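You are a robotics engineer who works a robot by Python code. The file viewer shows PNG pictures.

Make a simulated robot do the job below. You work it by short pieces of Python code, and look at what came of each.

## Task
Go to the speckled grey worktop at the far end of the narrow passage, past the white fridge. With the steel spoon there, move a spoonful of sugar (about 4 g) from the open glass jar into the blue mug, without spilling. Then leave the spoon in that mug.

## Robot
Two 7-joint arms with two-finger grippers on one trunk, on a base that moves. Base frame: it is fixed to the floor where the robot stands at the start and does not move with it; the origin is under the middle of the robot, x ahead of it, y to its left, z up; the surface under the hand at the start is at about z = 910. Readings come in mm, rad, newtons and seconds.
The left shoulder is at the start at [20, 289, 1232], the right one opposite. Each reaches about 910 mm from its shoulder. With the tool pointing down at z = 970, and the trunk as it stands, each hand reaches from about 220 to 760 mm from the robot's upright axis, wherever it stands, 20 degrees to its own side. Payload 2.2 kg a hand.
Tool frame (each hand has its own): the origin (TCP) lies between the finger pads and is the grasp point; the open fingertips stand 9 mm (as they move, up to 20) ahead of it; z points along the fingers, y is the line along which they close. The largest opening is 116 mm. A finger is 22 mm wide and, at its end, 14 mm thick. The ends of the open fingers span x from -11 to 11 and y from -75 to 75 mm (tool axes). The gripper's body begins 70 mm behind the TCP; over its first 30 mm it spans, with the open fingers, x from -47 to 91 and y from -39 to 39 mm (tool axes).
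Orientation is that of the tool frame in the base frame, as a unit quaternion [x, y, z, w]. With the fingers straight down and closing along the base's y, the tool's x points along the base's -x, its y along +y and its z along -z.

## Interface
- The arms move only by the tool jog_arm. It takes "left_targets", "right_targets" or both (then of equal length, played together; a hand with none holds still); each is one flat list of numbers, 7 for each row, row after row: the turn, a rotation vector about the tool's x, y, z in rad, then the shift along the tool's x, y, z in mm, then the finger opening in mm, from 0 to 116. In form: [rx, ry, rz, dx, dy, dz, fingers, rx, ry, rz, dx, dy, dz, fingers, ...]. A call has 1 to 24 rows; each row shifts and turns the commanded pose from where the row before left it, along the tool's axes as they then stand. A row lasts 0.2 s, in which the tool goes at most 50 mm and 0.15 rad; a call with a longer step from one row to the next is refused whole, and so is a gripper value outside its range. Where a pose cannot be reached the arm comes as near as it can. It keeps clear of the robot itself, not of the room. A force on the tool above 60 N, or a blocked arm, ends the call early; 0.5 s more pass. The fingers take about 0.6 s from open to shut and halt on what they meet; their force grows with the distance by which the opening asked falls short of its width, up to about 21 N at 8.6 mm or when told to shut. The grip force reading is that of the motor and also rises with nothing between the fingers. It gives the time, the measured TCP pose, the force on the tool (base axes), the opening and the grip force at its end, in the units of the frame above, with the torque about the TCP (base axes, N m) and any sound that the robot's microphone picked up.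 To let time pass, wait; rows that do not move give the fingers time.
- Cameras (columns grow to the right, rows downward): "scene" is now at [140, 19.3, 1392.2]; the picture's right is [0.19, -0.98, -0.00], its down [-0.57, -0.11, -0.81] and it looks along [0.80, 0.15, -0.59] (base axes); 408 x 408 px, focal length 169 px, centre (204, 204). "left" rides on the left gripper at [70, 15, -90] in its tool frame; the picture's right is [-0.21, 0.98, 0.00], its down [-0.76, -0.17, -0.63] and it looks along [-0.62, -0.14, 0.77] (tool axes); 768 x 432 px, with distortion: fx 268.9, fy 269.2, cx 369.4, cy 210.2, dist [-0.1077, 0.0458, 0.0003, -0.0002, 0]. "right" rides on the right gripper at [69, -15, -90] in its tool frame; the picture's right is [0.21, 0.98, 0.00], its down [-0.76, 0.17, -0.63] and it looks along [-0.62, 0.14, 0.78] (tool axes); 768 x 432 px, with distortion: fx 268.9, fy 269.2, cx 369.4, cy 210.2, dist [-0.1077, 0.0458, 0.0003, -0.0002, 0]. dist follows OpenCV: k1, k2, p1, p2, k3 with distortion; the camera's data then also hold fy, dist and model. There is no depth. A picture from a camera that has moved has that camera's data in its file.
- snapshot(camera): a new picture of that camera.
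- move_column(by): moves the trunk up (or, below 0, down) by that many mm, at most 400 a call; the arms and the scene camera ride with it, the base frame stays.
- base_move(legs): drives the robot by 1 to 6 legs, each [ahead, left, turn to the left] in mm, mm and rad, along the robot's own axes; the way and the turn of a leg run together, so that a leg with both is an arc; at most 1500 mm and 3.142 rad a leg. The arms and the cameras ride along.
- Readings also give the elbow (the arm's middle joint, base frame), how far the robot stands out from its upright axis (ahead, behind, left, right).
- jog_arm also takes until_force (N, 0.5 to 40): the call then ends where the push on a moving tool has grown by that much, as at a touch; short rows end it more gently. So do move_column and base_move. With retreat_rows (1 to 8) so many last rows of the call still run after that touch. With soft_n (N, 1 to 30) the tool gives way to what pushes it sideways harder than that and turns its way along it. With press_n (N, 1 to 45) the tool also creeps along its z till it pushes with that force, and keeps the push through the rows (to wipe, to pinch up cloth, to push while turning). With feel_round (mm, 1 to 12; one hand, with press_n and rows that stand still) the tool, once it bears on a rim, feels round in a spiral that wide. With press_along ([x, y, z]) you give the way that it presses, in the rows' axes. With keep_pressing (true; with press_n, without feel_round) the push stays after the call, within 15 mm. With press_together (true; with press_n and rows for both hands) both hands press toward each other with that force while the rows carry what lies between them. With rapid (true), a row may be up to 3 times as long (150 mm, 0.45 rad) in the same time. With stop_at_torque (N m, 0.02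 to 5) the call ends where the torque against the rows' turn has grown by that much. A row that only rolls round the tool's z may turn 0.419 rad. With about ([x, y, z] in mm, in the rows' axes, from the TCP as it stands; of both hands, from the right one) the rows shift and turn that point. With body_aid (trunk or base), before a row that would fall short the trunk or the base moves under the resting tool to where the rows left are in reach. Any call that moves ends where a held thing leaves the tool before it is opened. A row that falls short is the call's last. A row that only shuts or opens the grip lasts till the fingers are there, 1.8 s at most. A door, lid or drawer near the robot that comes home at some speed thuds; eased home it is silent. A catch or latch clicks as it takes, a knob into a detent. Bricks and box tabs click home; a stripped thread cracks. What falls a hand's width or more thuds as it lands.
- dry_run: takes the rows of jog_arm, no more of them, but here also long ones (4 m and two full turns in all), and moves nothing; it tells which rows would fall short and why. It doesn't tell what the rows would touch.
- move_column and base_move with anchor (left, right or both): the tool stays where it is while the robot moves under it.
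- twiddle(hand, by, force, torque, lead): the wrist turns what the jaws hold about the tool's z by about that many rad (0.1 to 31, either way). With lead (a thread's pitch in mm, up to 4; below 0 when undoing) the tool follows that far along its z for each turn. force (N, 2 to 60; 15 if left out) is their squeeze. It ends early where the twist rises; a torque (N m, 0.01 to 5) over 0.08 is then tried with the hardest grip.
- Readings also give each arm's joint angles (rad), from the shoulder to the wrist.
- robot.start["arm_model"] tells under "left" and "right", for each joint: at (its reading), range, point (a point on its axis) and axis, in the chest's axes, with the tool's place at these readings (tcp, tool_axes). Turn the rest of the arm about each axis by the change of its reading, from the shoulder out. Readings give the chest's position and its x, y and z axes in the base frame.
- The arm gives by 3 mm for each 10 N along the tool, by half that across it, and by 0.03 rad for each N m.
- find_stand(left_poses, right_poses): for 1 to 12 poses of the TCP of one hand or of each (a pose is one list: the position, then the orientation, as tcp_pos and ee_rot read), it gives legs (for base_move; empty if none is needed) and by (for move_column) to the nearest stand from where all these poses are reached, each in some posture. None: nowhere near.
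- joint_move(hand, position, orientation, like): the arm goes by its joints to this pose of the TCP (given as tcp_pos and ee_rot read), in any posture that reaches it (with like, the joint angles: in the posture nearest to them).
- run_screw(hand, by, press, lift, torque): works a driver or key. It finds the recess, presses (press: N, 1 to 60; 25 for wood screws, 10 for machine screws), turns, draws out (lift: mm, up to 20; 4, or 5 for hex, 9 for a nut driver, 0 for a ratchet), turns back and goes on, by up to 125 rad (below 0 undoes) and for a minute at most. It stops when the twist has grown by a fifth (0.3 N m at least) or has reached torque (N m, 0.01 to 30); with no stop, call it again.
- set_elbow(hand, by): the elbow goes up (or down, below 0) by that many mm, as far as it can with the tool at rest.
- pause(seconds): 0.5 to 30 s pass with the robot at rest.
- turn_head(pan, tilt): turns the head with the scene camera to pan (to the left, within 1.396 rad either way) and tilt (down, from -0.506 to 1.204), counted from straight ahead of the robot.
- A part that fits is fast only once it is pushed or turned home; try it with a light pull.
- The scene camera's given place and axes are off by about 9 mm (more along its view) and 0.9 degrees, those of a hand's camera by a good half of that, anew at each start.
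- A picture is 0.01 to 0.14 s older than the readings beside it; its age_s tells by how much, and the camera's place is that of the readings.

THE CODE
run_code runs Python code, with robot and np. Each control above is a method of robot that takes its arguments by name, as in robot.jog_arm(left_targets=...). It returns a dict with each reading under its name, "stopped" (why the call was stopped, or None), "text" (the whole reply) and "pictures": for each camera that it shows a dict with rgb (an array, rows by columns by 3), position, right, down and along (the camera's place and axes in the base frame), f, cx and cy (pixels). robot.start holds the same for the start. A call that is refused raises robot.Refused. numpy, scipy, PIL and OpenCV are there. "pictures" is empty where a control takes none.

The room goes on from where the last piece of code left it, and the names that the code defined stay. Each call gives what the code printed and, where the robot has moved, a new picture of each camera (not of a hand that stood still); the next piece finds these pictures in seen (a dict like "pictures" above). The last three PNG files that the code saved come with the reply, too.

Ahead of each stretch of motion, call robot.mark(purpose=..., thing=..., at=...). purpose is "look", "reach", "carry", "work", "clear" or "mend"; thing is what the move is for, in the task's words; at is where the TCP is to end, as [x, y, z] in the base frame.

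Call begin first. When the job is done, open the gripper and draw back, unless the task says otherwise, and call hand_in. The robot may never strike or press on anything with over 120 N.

Request:
begin()

```text
The code runs in /workdir/runs/start0.
time: 0.0
left_tcp_pos: [529.6, 319.1, 1271.0]
left_ee_rot: [0.0, 1.0, 0.0, -0.001]
left_contact_force: [-0.7, 0.2, 0.5]
left_moment: [0.01, -0.05, 0.0]
left_width: 114.4
left_finger_force: 0.0
left_joint angles: [2.728, 0.021, -0.058, 1.457, 0.005, -1.267, -0.061]
left_elbow: [193.9, 297.1, 1552.5]
right_tcp_pos: [489.6, -159.4, 1298.4]
right_ee_rot: [0.001, 1.0, 0.0, 0.0]
right_contact_force: [0.2, 1.2, -1.0]
right_moment: [0.03, -0.01, 0.01]
right_width: 114.9
right_finger_force: 0.0
right_joint angles: [2.731, 0.124, 0.524, 1.499, -0.312, -1.342, 0.522]
right_elbow: [189.8, -316.8, 1555.8]
trunk travel left (down, up): [-375.0, 115.0]
robot x, y, heading: [-1.4, -0.4, -0.005]
stands out: [577.0, 274.0, 394.0, 390.0]
chest position: [5.2, 0.2, 1229.4]
chest axes: [[1.0, 0.0, -0.0039], [0.0, 1.0, -0.0005], [0.0039, 0.0005, 1.0]]
head pan, tilt: [0.19, 0.621]
at 0 s; pictures: scene, right, left
```

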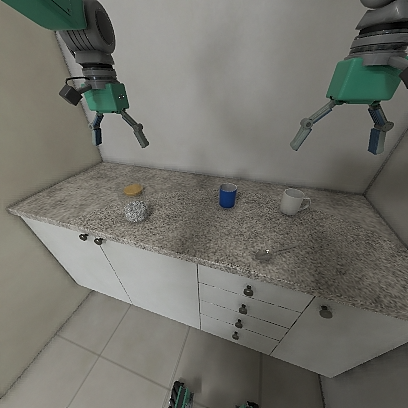

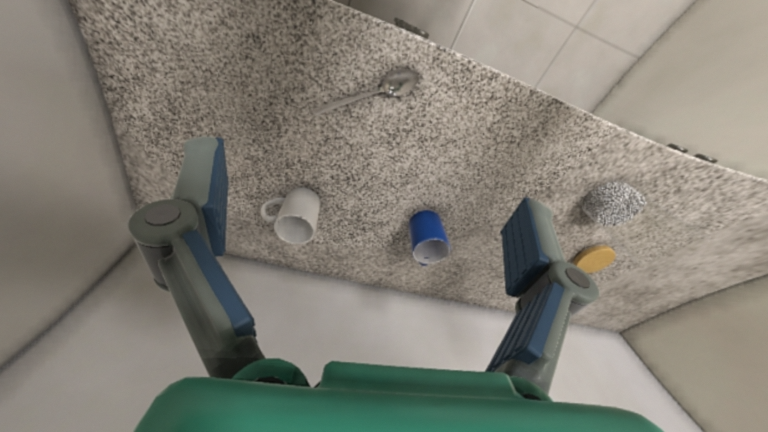

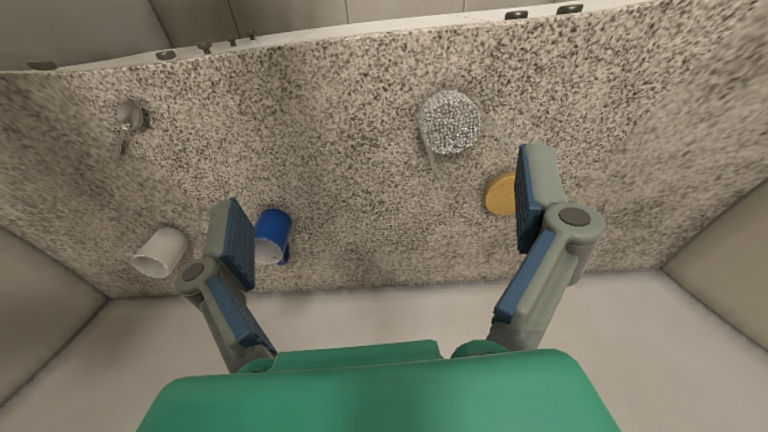

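```python
from PIL import Image
import cv2, json
S=robot.start
print(S.keys())
P=S['pictures']
for k,p in P.items():
    print(k,{a:(b if a!='rgb' else b.shape) for a,b in p.items()})
def up(p,name,box=None,s=3):
    im=Image.fromarray(p['rgb'])
    if box: im=im.crop(box)
    im=im.resize((int(im.width*s),int(im.height*s)),Image.LANCZOS); im.save(name)
up(P['scene'],'a.png',(90,150,340,300),5)
up(P['right'],'b.png',(240,40,660,300),3)
up(P['left'],'c.png',(380,60,560,230),6)
print(S['arm_model'])
print(S['text'])
```

```text
dict_keys(['stopped', 'text', 'time', 'left_tcp_pos', 'left_ee_rot', 'left_contact_force', 'left_moment', 'left_width', 'left_finger_force', 'left_joint angles', 'left_elbow', 'right_tcp_pos', 'right_ee_rot', 'right_contact_force', 'right_moment', 'right_width', 'right_finger_force', 'right_joint angles', 'right_elbow', 'trunk travel left (down, up)', 'robot x, y, heading', 'stands out', 'chest position', 'chest axes', 'head pan, tilt', 'pictures', 'arm_model'])
scene {'position': array([ 140. ,   19.3, 1392.2]), 'right': array([ 1.896e-01, -9.819e-01, -3.000e-04]), 'down': array([-0.5748, -0.1108, -0.8108]), 'along': array([ 0.796 ,  0.1538, -0.5854]), 'f': 168.6, 'cx': 204.0, 'cy': 204.0, 'age_s': 0.049, 'rgb': (408, 408, 3)}
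right {'position': array([ 419.9, -174. , 1386.4]), 'right': array([-2.141e-01,  9.768e-01, -2.000e-04]), 'down': array([0.7561, 0.1659, 0.633 ]), 'along': array([ 0.6184,  0.1353, -0.7741]), 'f': 268.9, 'cx': 369.4, 'cy': 210.2, 'fy': 269.2, 'dist': array([-0.1077,  0.0458,  0.0003, -0.0002,  0.    ]), 'model': 'radial', 'age_s': 0.043, 'rgb': (432, 768, 3)}
left {'position': array([ 460.6,  334.6, 1362. ]), 'right': array([2.152e-01, 9.766e-01, 2.000e-04]), 'down': array([ 0.7567, -0.1669,  0.6322]), 'along': array([ 0.6173, -0.1358, -0.7749]), 'f': 268.9, 'cx': 369.4, 'cy': 210.2, 'fy': 269.2, 'dist': array([-0.1077,  0.0458,  0.0003, -0.0002,  0.    ]), 'model': 'radial', 'age_s': 0.045, 'rgb': (432, 768, 3)}
{'left': {'at': [2.72725, 0.02042, -0.05707, 1.45683, 0.00454, -1.26711, -0.06178], 'range': [[-1.15192, 2.96706], [-0.40143, 2.56563], [-2.56563, 2.56563], [0.03491, 2.51327], [-2.86234, 2.86234], [-2.00713, 2.00713], [-3.00197, 3.00197]], 'point': [[15.2, 215.0, 1.2], [15.2, 288.0, 1.2], [58.8, 290.2, 101.3], [189.1, 297.0, 322.4], [300.8, 303.8, 320.9], [518.9, 317.3, 254.0], [519.3, 317.3, 199.0]], 'axis': [[0.0, -1.0, -0.0005], [-0.9169, -0.0002, 0.3991], [-0.399, -0.0199, -0.9167], [-0.0604, 0.9982, 0.0046], [-0.9544, -0.0591, 0.2927], [0.0617, -0.9981, -0.0002], [-0.0066, -0.0006, 1.0]], 'slides': [False, False, False, False, False, False, False], 'tcp': [520.3, 317.4, 46.4], 'tool_axes': [[-1.0, 0.0001, -0.0066], [0.0001, 1.0, 0.0006], [0.0066, 0.0006, -1.0]]}, 'right': {'at': [2.73144, 0.12444, 0.52308, 1.49976, -0.31189, -1.34303, 0.52185], 'range': [[-1.15192, 2.96706], [-0.40143, 2.56563], [-2.56563, 2.56563], [0.03491, 2.51327], [-2.86234, 2.86234], [-2.00713, 2.00713], [-3.00197, 3.00197]], 'point': [[15.2, -216.2, 1.0], [15.2, -289.2, 1.0], [58.1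, -302.8, 100.5], [183.7, -319.0, 323.8], [285.0, -271.8, 329.2], [478.3, -160.8, 279.0], [478.7, -160.8, 224.0]], 'axis': [[0.0, -1.0, -0.0005], [0.9186, 0.0002, -0.3953], [0.3922, -0.1245, 0.9114], [-0.4164, 0.8595, 0.2966], [0.846, 0.4857, -0.2198], [0.4984, -0.8669, 0.0029], [0.0069, 0.0006, -1.0]], 'slides': [False, False, False, False, False, False, False], 'tcp': [479.8, -160.7, 71.4], 'tool_axes': [[-1.0, 0.0, -0.0069], [0.0, 1.0, 0.0006], [0.0069, 0.0006, -1.0]]}}
time: 0.0
left_tcp_pos: [529.6, 319.1, 1271.0]
left_ee_rot: [0.0, 1.0, 0.0, -0.001]
left_contact_force: [-0.7, 0.2, 0.5]
left_moment: [0.01, -0.05, 0.0]
left_width: 114.4
left_finger_force: 0.0
left_joint angles: [2.728, 0.021, -0.058, 1.457, 0.005, -1.267, -0.061]
left_elbow: [193.9, 297.1, 1552.5]
right_tcp_pos: [489.6, -159.4, 1298.4]
right_ee_rot: [0.001, 1.0, 0.0, 0.0]
right_contact_force: [0.2, 1.2, -1.0]
right_moment: [0.03, -0.01, 0.01]
right_width: 114.9
right_finger_force: 0.0
right_joint angles: [2.731, 0.124, 0.524, 1.499, -0.312, -1.342, 0.522]
right_elbow: [189.8, -316.8, 1555.8]
trunk travel left (down, up): [-375.0, 115.0]
robot x, y, heading: [-1.4, -0.4, -0.005]
stands out: [577.0, 274.0, 394.0, 390.0]
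chest position: [5.2, 0.2, 1229.4]
chest axes: [[1.0, 0.0, -0.0039], [0.0, 1.0, -0.0005], [0.0039, 0.0005, 1.0]]
head pan, tilt: [0.19, 0.621]
at 0 s; pictures: a.png, b.png, c.png
```

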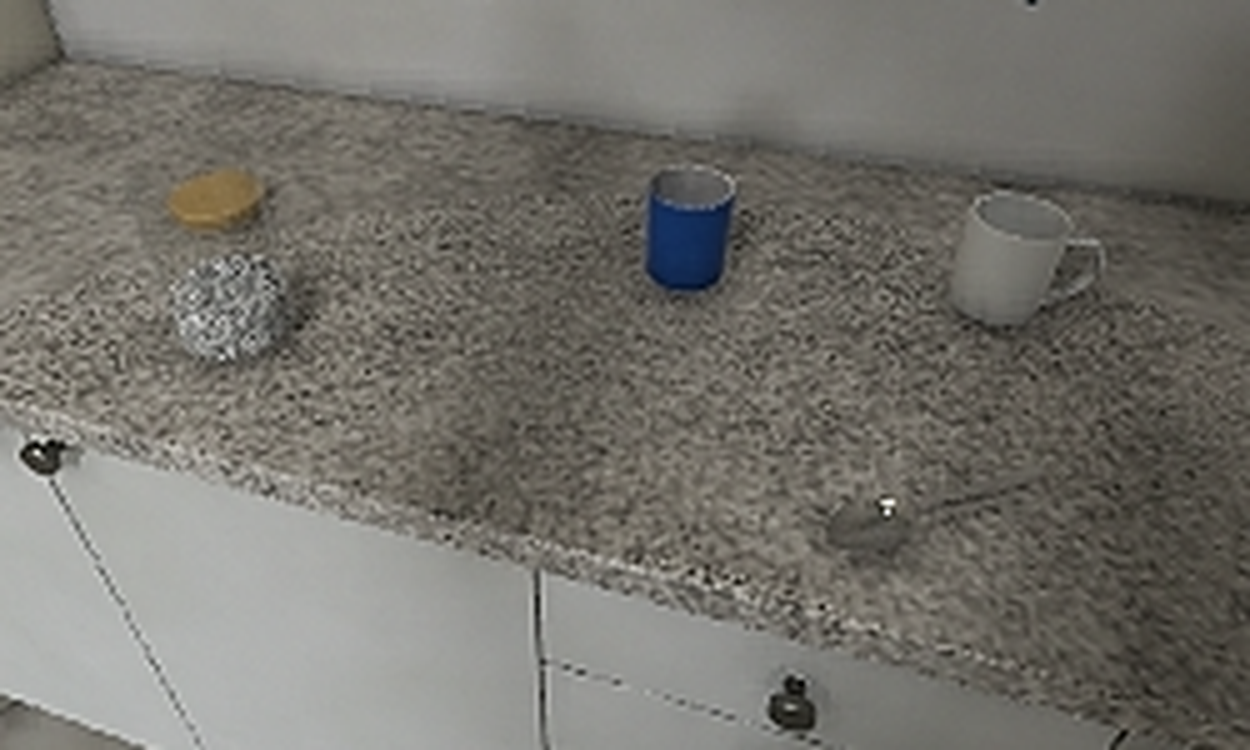

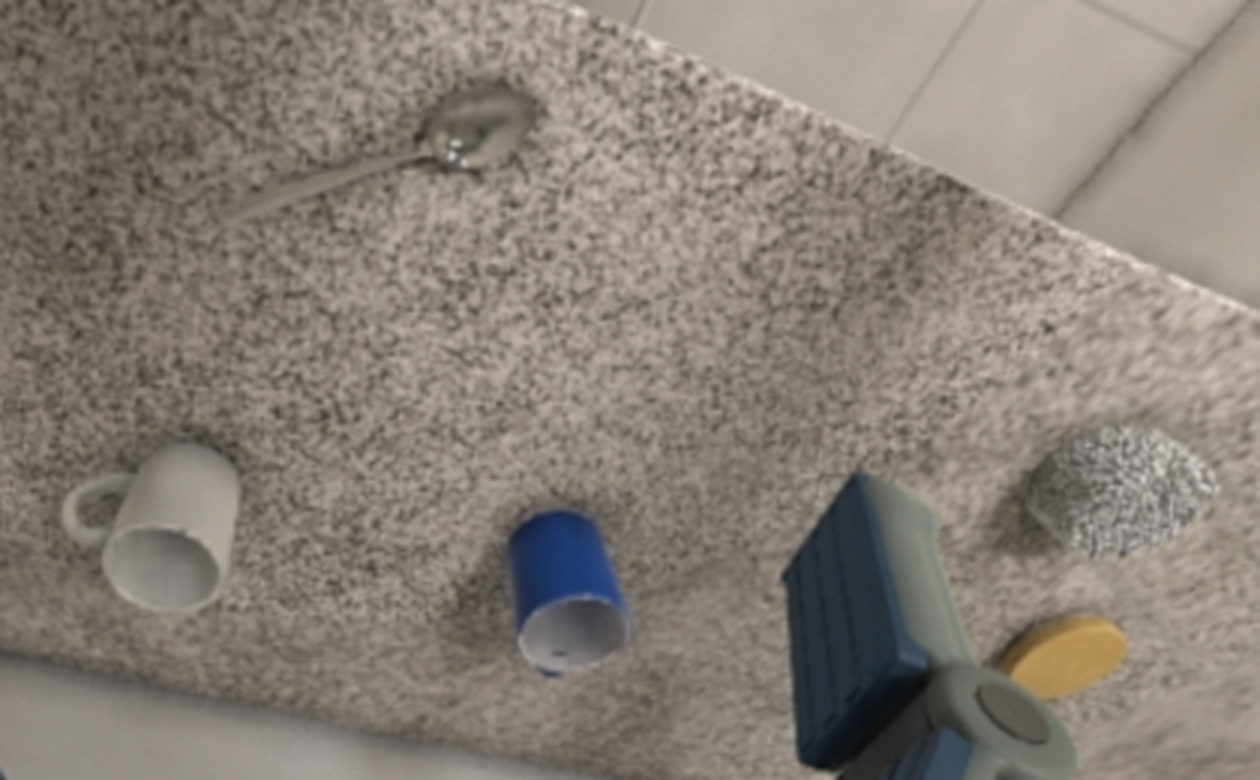

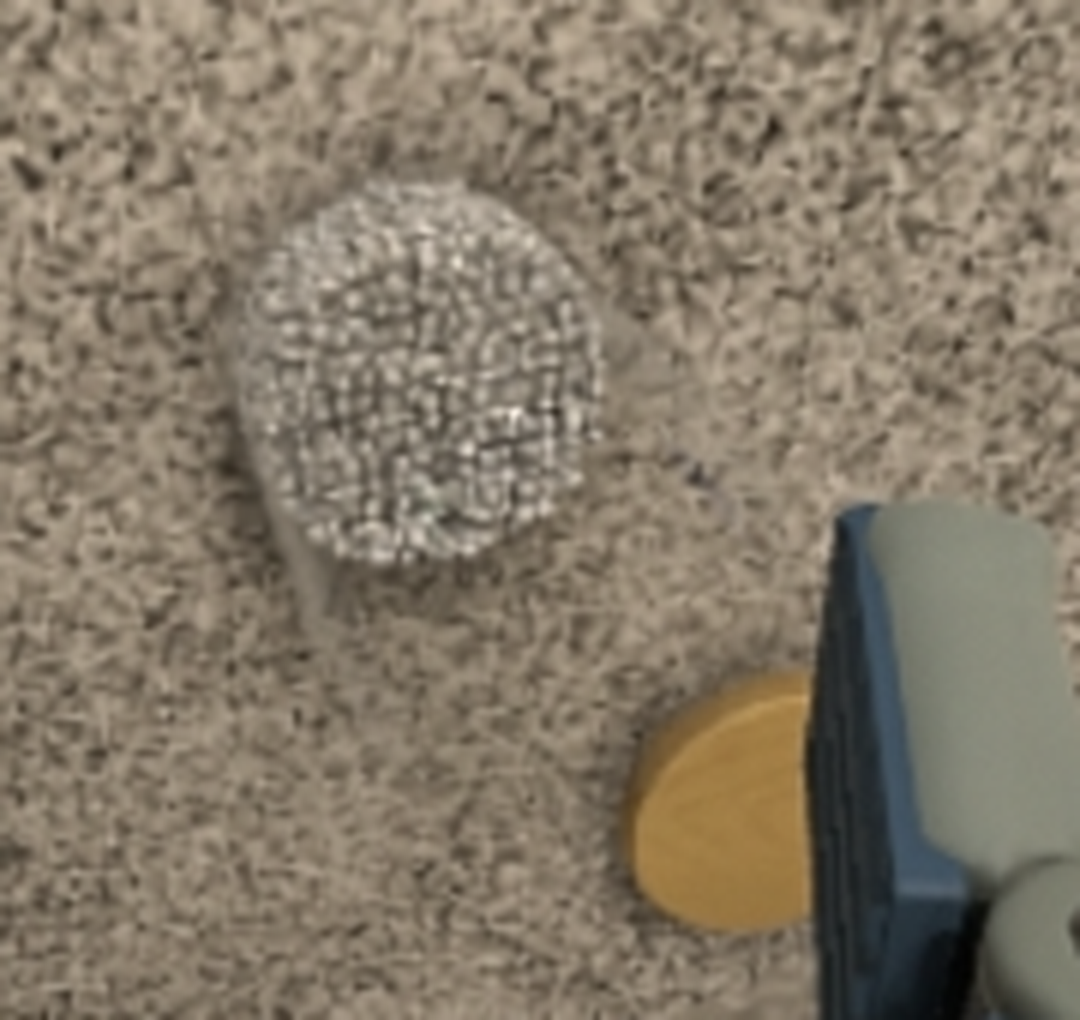

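```python
from scipy.spatial.transform import Rotation as Rot
from scipy.optimize import least_squares
def Kd(p):
    K=np.array([[p['f'],0,p['cx']],[0,p.get('fy',p['f']),p['cy']],[0,0,1.]])
    return K,np.array(p.get('dist',np.zeros(5)),float)
def Rc(p): return np.stack([p['right'],p['down'],p['along']],1)
def ray(p,u,v):
    K,d=Kd(p)
    x=cv2.undistortPointsIter(np.array([[[u,v]]],float),K,d,None,None,(3,100,1e-9))[0,0]
    r=Rc(p)@np.array([x[0],x[1],1.]); return np.array(p['position'],float),r/np.linalg.norm(r)
def onz(p,u,v,z):
    o,r=ray(p,u,v); return o+r*(z-o[2])/r[2]
def proj(p,X):
    X=np.atleast_2d(X).astype(float)
    c=(X-p['position'])@Rc(p)
    K,d=Kd(p); x=c[:,0]/c[:,2]; y=c[:,1]/c[:,2]; r2=x*x+y*y
    f=1+d[0]*r2+d[1]*r2*r2+d[4]*r2**3
    xd=x*f+2*d[2]*x*y+d[3]*(r2+2*x*x); yd=y*f+d[2]*(r2+2*y*y)+2*d[3]*x*y
    return np.stack([K[0,0]*xd+K[0,2],K[1,1]*yd+K[1,2]],1)
def tri(obs):
    A=np.zeros((3,3));b=np.zeros(3);rs=[]
    for p,u,v in obs:
        o,r=ray(p,u,v);M=np.eye(3)-np.outer(r,r);A+=M;b+=M@o;rs.append((o,M))
    X=np.linalg.solve(A,b); return X,[np.linalg.norm(M@(X-o)) for o,M in rs]
def ortho(p,z,x0,x1,y0,y1,s=2):
    # image: up=+x, left=+y
    xs=np.arange(x1,x0,-1/s); ys=np.arange(y1,y0,-1/s)
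    X,Y=np.meshgrid(xs,ys,indexing='ij')
    uv=proj(p,np.stack([X.ravel(),Y.ravel(),np.full(X.size,z)],1)).reshape(X.shape+(2,)).astype(np.float32)
    return cv2.remap(p['rgb'],uv[...,0],uv[...,1],cv2.INTER_CUBIC)
np.set_printoptions(precision=1,suppress=True)
ims=[ortho(P[k],910,350,1000,-550,650,1) for k in ['scene','left','right']]
for i,k in enumerate('abc'): Image.fromarray(ims[i]).save(k+'.png')
```

```text
at 0 s; pictures: a.png, b.png, c.png
```

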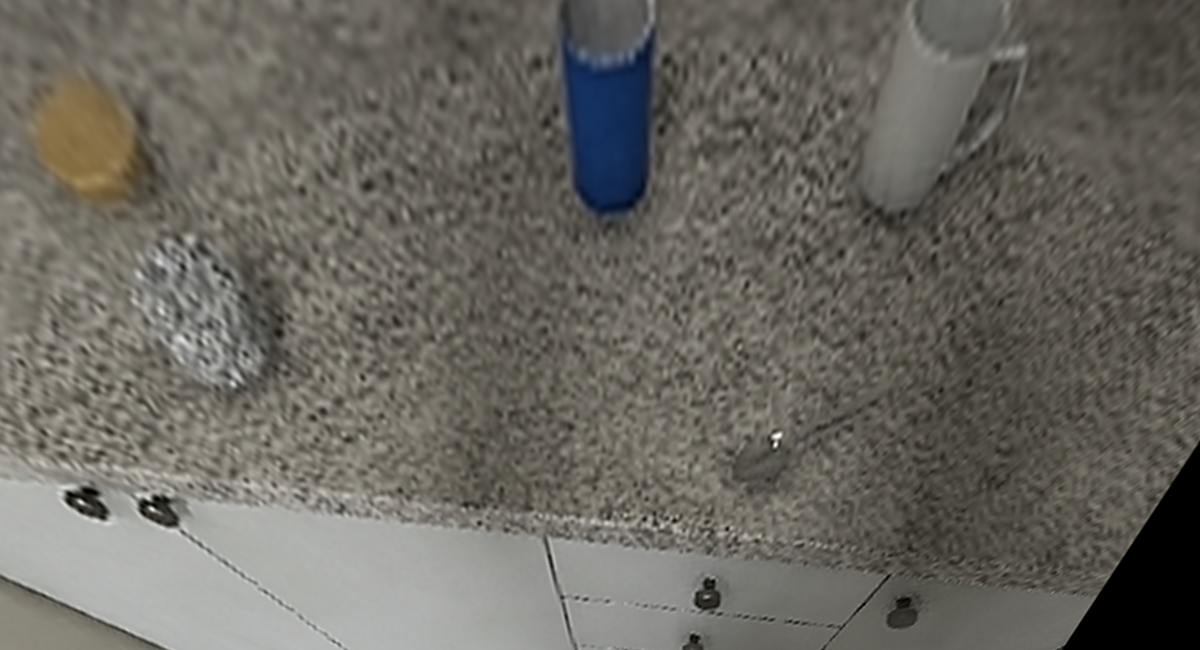

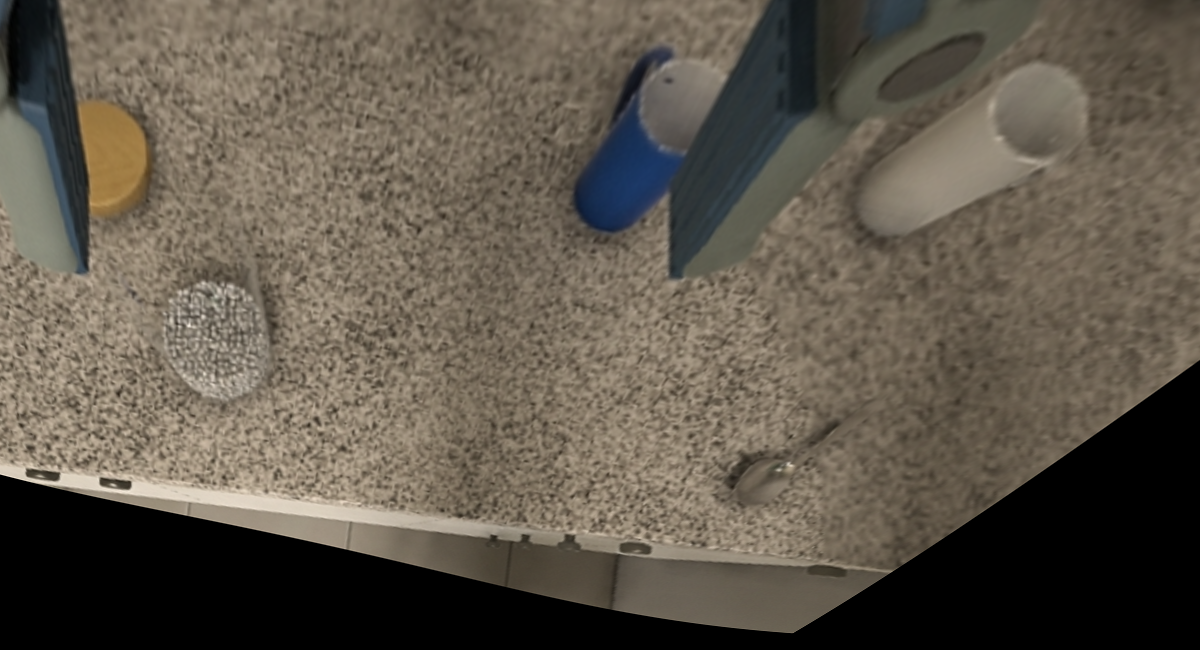

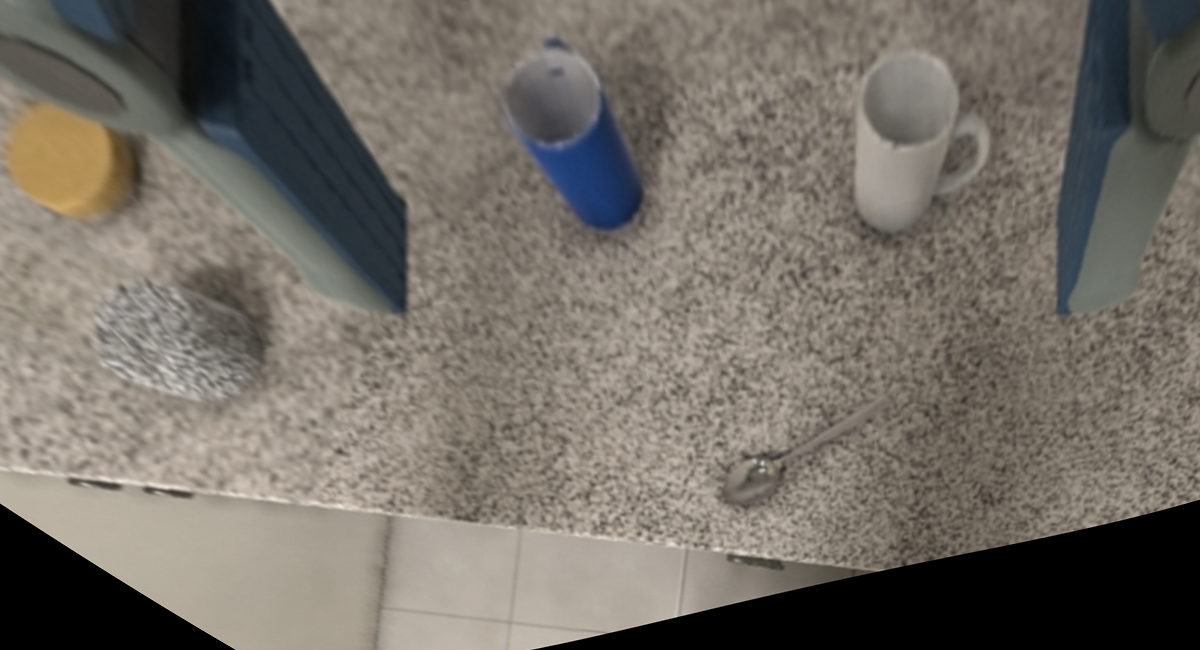

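```python
def snap(c,n=1):
    ps=[robot.snapshot(camera=c)['pictures'][c] for i in range(n)]
    p=dict(ps[0]); p['f32']=np.mean([q['rgb'].astype(np.float32) for q in ps],0); p['rgb']=np.clip(p['f32']+.5,0,255).astype(np.uint8)
    p['sd']=np.std([q['rgb'].astype(np.float32) for q in ps],0).mean()
    return p
P0={c:snap(c,6) for c in ['scene','left','right']}
for c in P0: print(c,P0[c]['sd'],P0[c]['position'])
up(P0['scene'],'a.png',(105,170,165,230),16)
up(P0['right'],'b.png',(560,160,700,290),8)
up(P0['left'],'c.png',(400,75,530,205),8)
```

```text
scene 0.6629326 [ 140.    19.3 1392.2]
left 6.1387835 [ 460.6  334.6 1362. ]
right 6.2458177 [ 419.9 -174.  1386.4]
at 0 s; pictures: a.png, b.png, c.png
```

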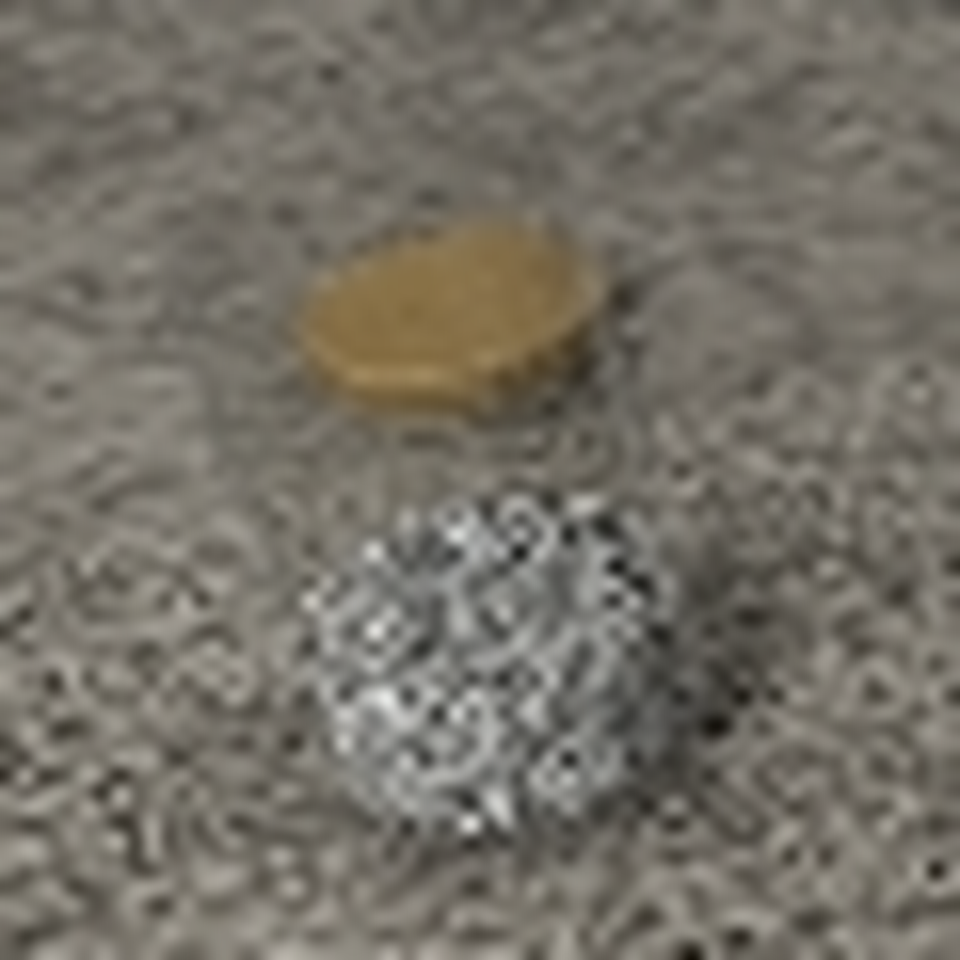

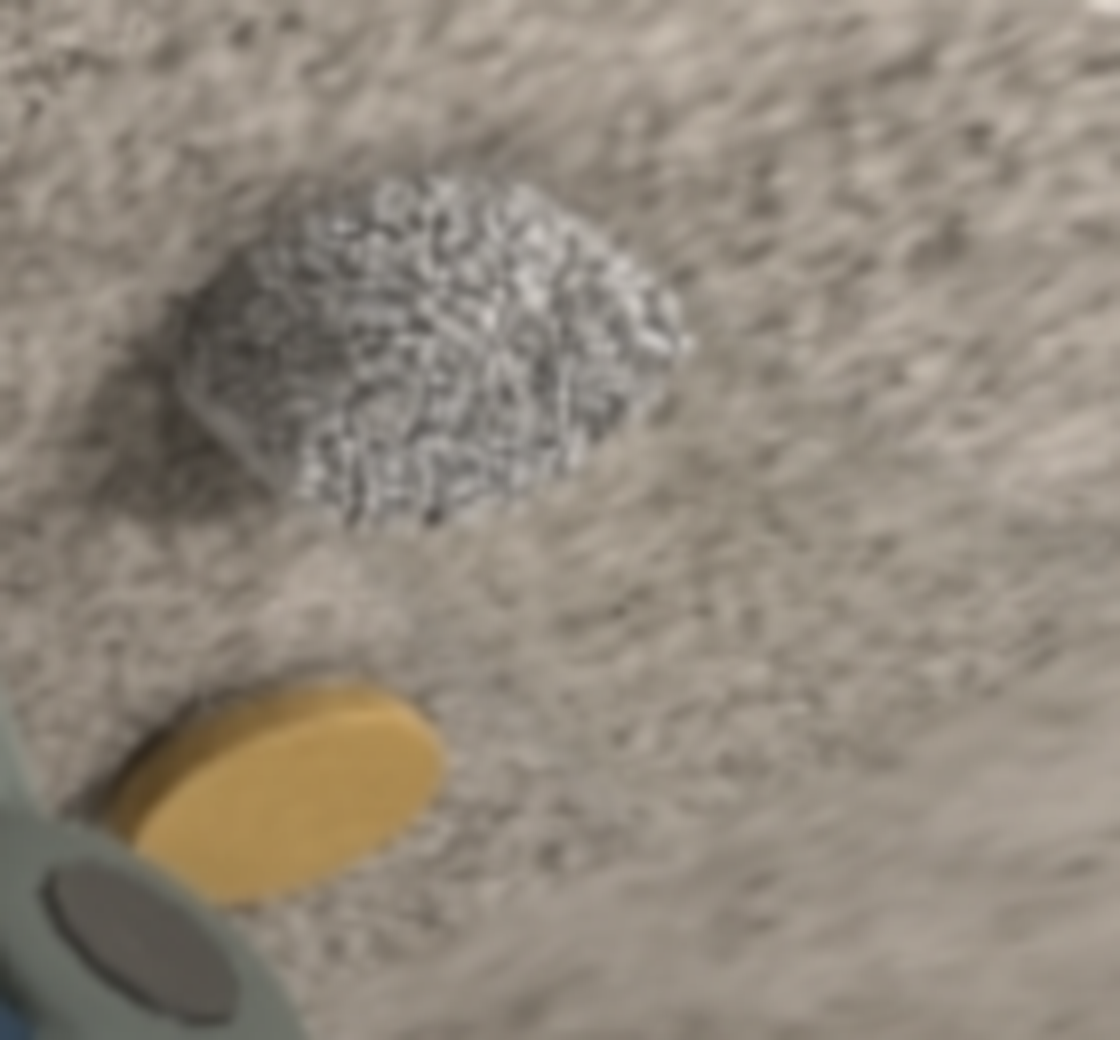

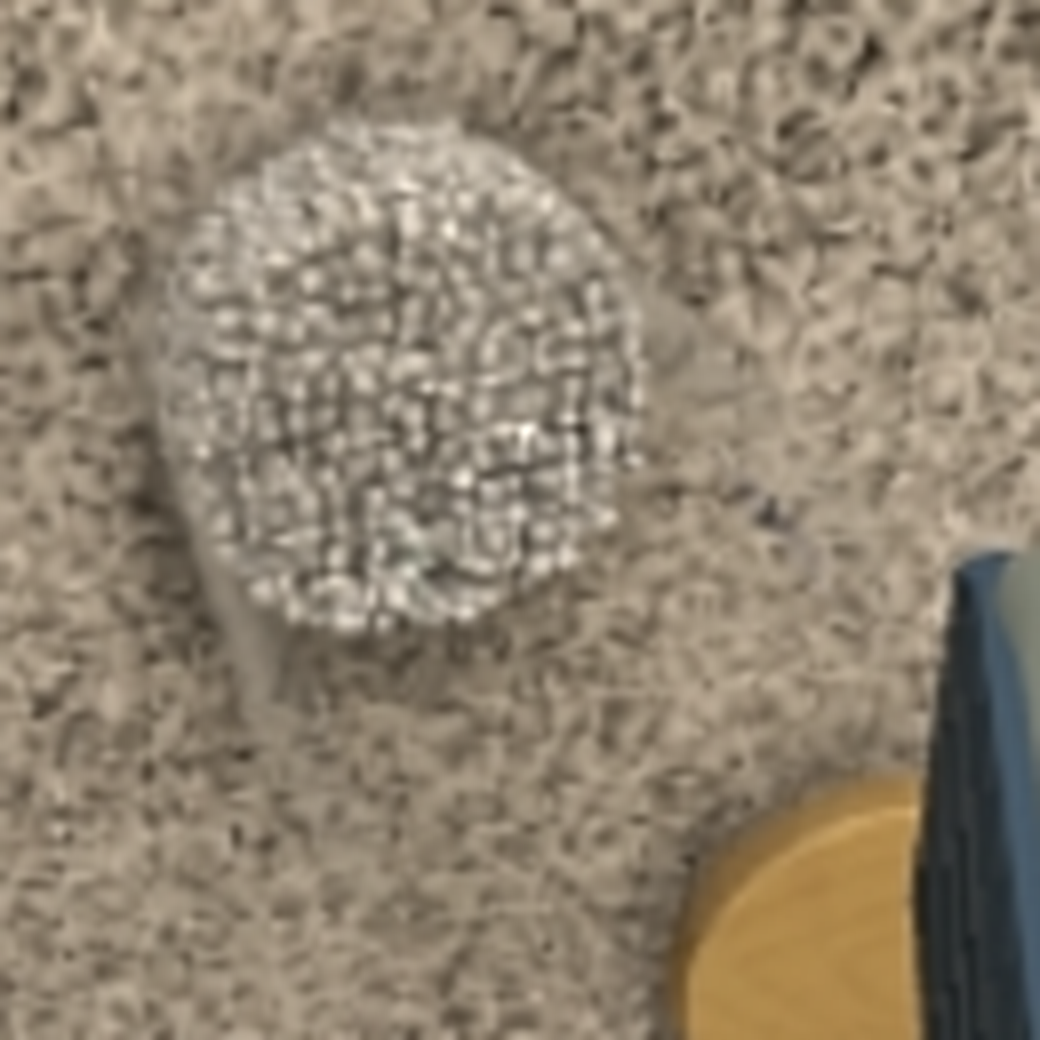

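```python
def circ(c,r,z,n=90):
    t=np.linspace(0,2*np.pi,n); return np.stack([c[0]+r*np.cos(t),c[1]+r*np.sin(t),np.full(n,z)],1)
def over(p,name,box,s,curves=(),pts=(),gain=None):
    a=p.get('f32',p['rgb']).astype(np.float32)[box[1]:box[3],box[0]:box[2]]
    if gain: a=(a-a.mean())*gain+128
    a=cv2.resize(a,None,fx=s,fy=s,interpolation=cv2.INTER_CUBIC)
    a=np.ascontiguousarray(np.clip(a,0,255).astype(np.uint8))
    cols=[(255,0,0),(0,255,0),(0,128,255),(255,255,0),(255,0,255),(0,255,255)]
    for i,c in enumerate(curves):
        uv=(proj(p,c)-box[:2]+.5)*s-.5
        cv2.polylines(a,[np.round(uv*16).astype(np.int32)],False,cols[i%6],1,cv2.LINE_AA,4)
    for i,c in enumerate(pts):
        uv=((proj(p,c)-box[:2]+.5)*s-.5)[0]
        cv2.drawMarker(a,(int(uv[0]),int(uv[1])),cols[i%6],cv2.MARKER_CROSS,12,1)
    if name: Image.fromarray(a).save(name)
    return a
def px(box,s,x,y): return (x+.5)/s-.5+box[0],(y+.5)/s-.5+box[1]
bl=(400,75,530,205);br=(560,160,700,290)
# sugar top outline (far side)
Lp=[(640,380),(635,465),(612,525),(570,568),(470,615),(380,632),(300,615),(255,590),(215,545)]
Rp=[(690,345),(660,395),(600,445),(560,480),(480,512),(430,525),(350,520),(300,495),(670,295)]
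def res(v):
    o=[]
    for p,b,L in [(P0['left'],bl,Lp),(P0['right'],br,Rp)]:
        for x,y in L:
            X=onz(p,*px(b,8,x,y),v[2]); o.append(np.hypot(*(X[:2]-v[:2]))-v[3])
    return o
r=least_squares(res,[645,432,950,48]); print(r.x,r.fun)
c=r.x[:2]
cs=[circ(c,r.x[3],r.x[2]),circ(c,r.x[3]+3,910),circ(c,r.x[3]+3,990),circ(c,r.x[3]+3,1020)]
over(P0['left'],'a.png',bl,8,cs); over(P0['right'],'b.png',br,8,cs)
for z in (990,1000,1010,1020): print(z,onz(P0['left'],*px(bl,8,255,720),z),onz(P0['left'],*px(bl,8,745,350),z))
```

```text
[640.3 425.1 966.7  45.9] [-3.5  0.   2.8  2.8  0.5  0.9  0.4  0.4 -0.1  1.7  0.7 -1.9  1.1 -1.
 -1.2 -3.  -0.3 -0.3]
990 [687.2 385.2 990. ] [629.2 478.5 990. ]
1000 [ 681.1  383.8 1000. ] [ 624.7  474.6 1000. ]
1010 [ 675.   382.5 1010. ] [ 620.1  470.7 1010. ]
1020 [ 669.   381.1 1020. ] [ 615.6  466.9 1020. ]
at 0 s; pictures: a.png, b.png
```

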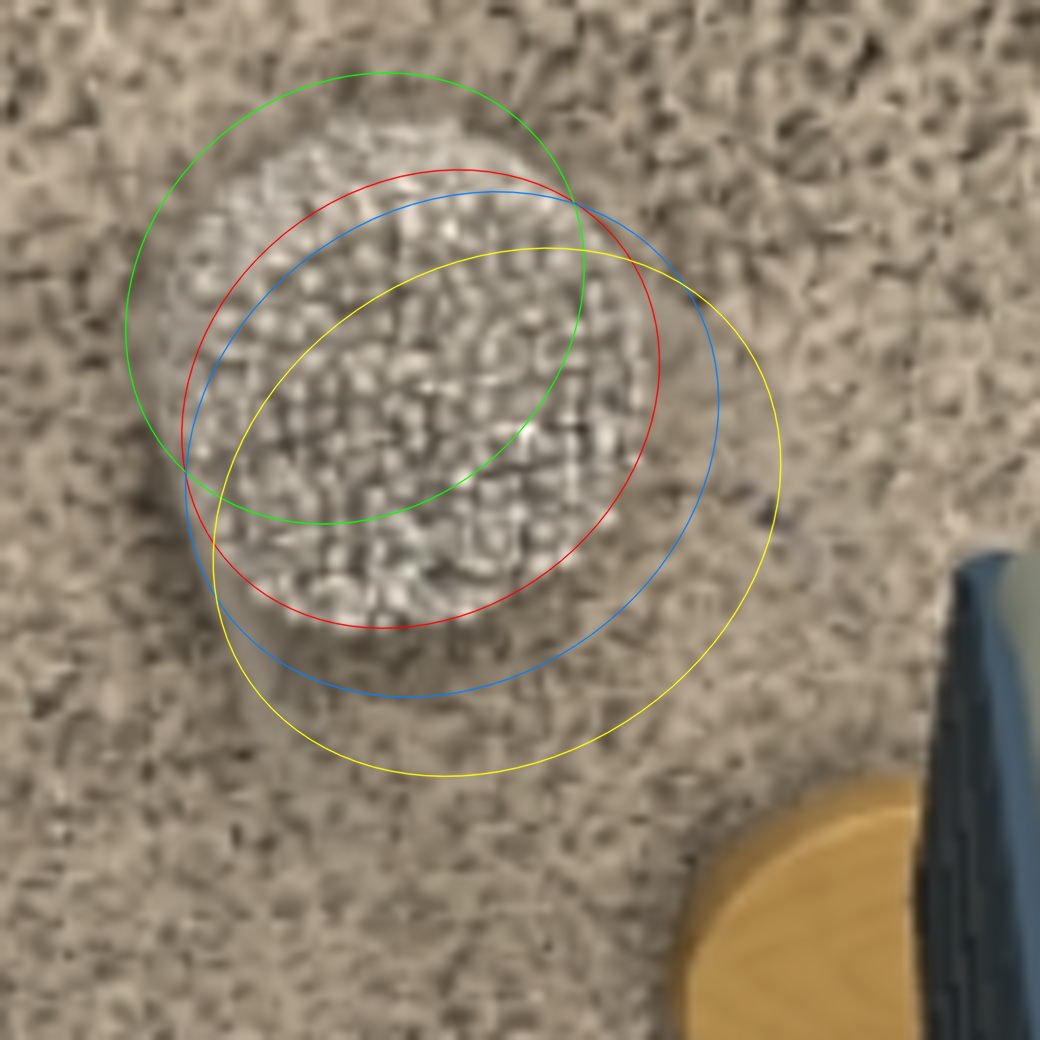

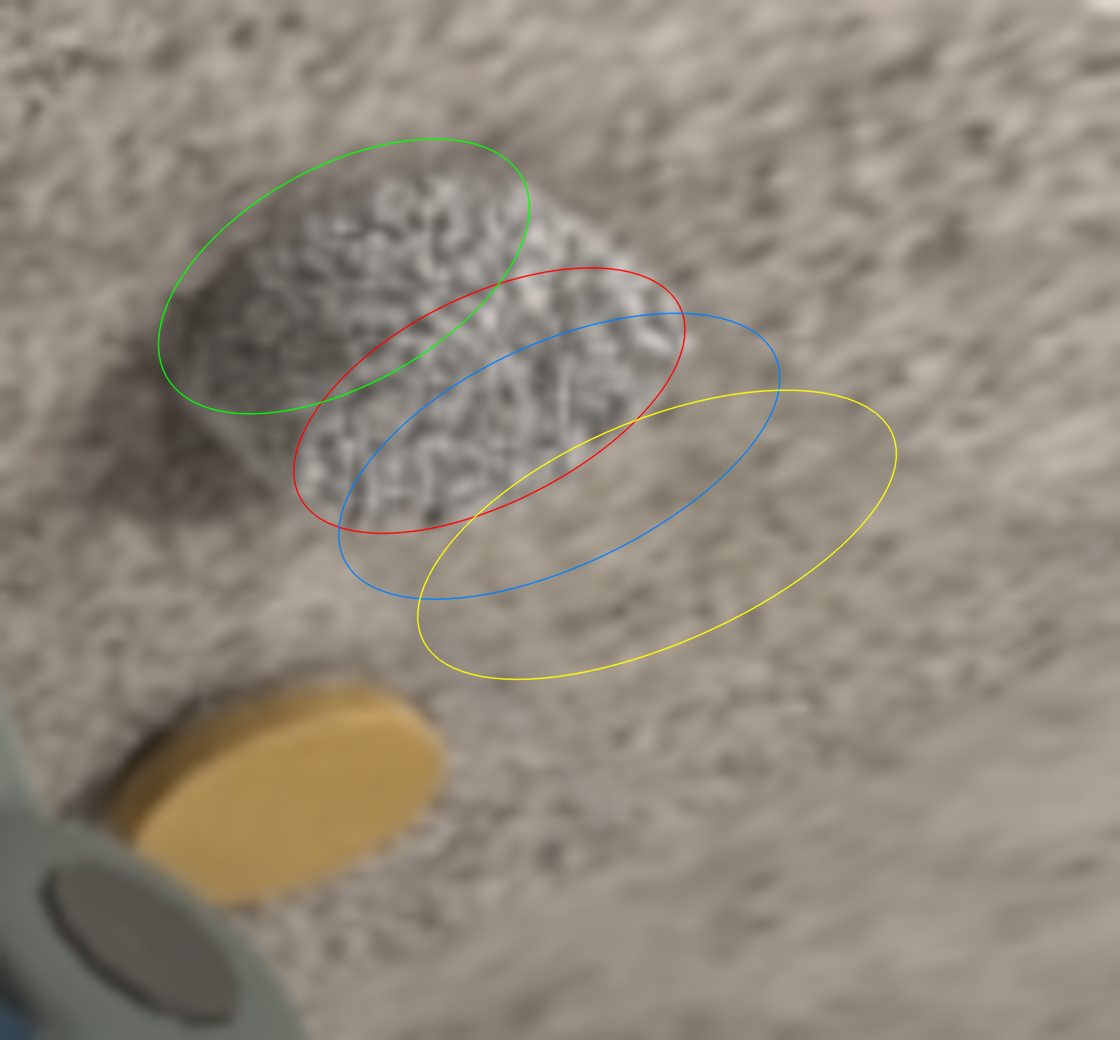

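```python
b1=(300,55,430,125);b2=(100,85,170,170);b3=(245,235,310,270)
over(P0['right'],'a.png',b1,10);over(P0['left'],'b.png',b2,10);over(P0['scene'],'c.png',b3,18)
```

```text
at 0 s; pictures: a.png, b.png, c.png
```

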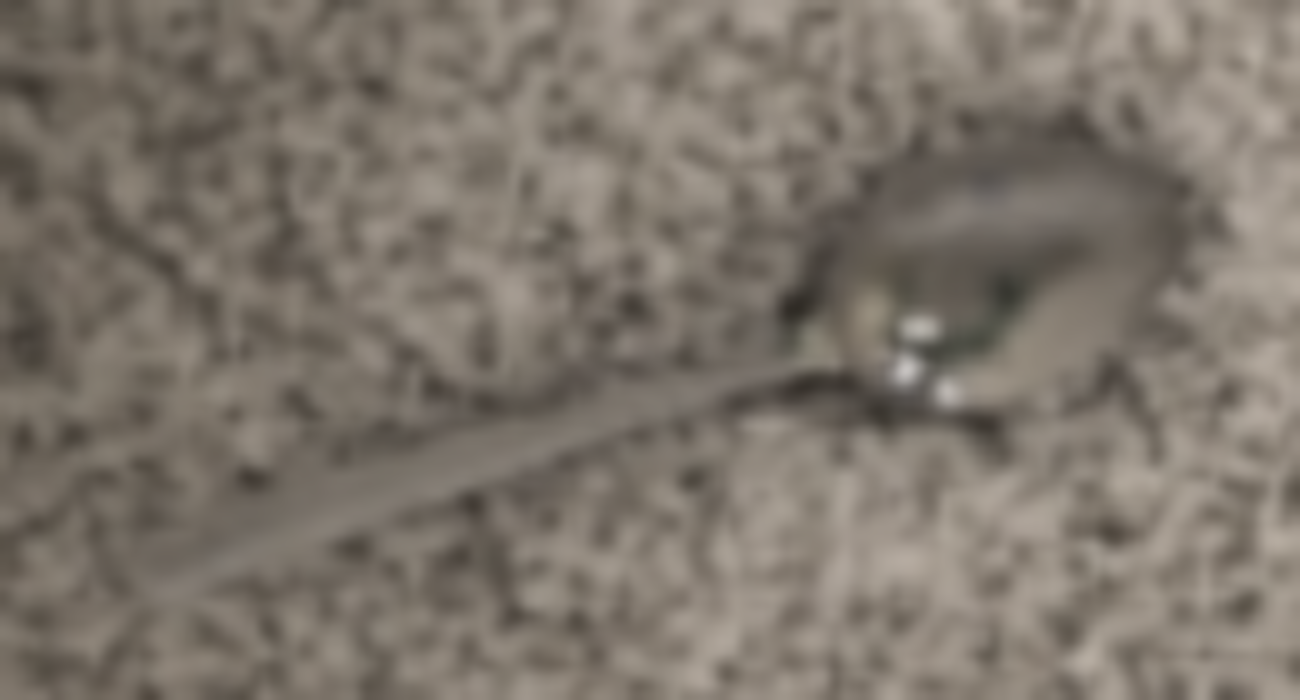

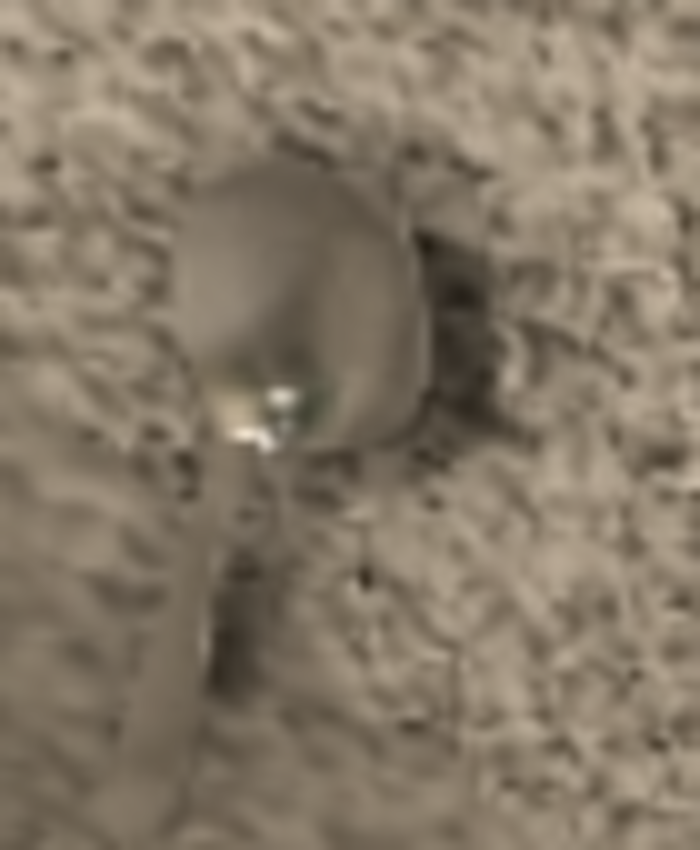

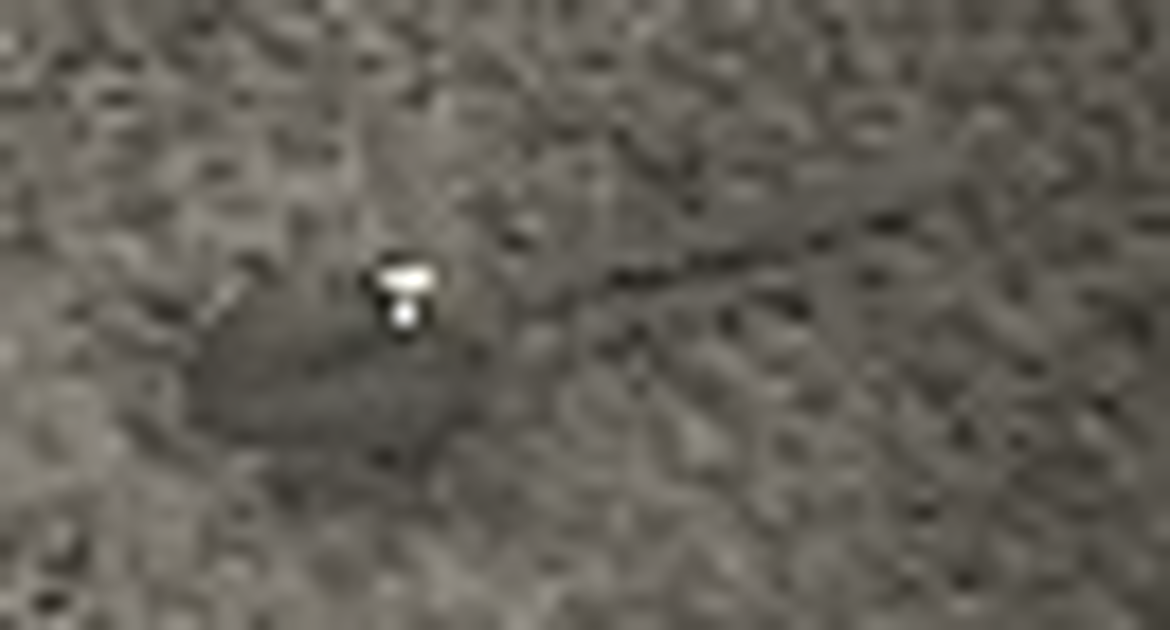

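```python
R_,L_,S_=P0['right'],P0['left'],P0['scene']
print('neck',tri([(R_,*px(b1,10,810,355)),(L_,*px(b2,10,228,440))]))
print('end',tri([(R_,*px(b1,10,130,585)),(L_,*px(b2,10,135,840))]))
for nm,(x,y) in dict(tip=(1180,200),neck=(810,355),end=(130,585),mid=(500,445),s1=(950,135),s2=(1040,412)).items():
    print(nm,onz(R_,*px(b1,10,x,y),915),onz(R_,*px(b1,10,x,y),925))
bm=(400,200,460,275);bml=(245,200,305,275);bms=(212,177,245,215)
over(R_,'a.png',bm,12);over(L_,'b.png',bml,12);over(S_,'c.png',bms,22)
```

```text
neck (array([ 533.9, -130. ,  924.1]), [np.float64(1.134923288110184), np.float64(1.1349232881100337)])
end (array([ 604. , -239. ,  904.1]), [np.float64(1.017129171036781), np.float64(1.0171291710365533)])
tip [499.6 -75.9 915. ] [498. -78. 925.]
neck [ 537.3 -129.2  915. ] [ 534.8 -130.1  925. ]
end [ 600.9 -237.7  915. ] [ 597.1 -236.3  925. ]
mid [ 563.3 -177.6  915. ] [ 560.2 -177.5  925. ]
s1 [ 498.5 -115.3  915. ] [ 496.9 -116.6  925. ]
s2 [537.8 -88.6 915. ] [535.3 -90.4 925. ]
at 0 s; pictures: a.png, b.png, c.png
```

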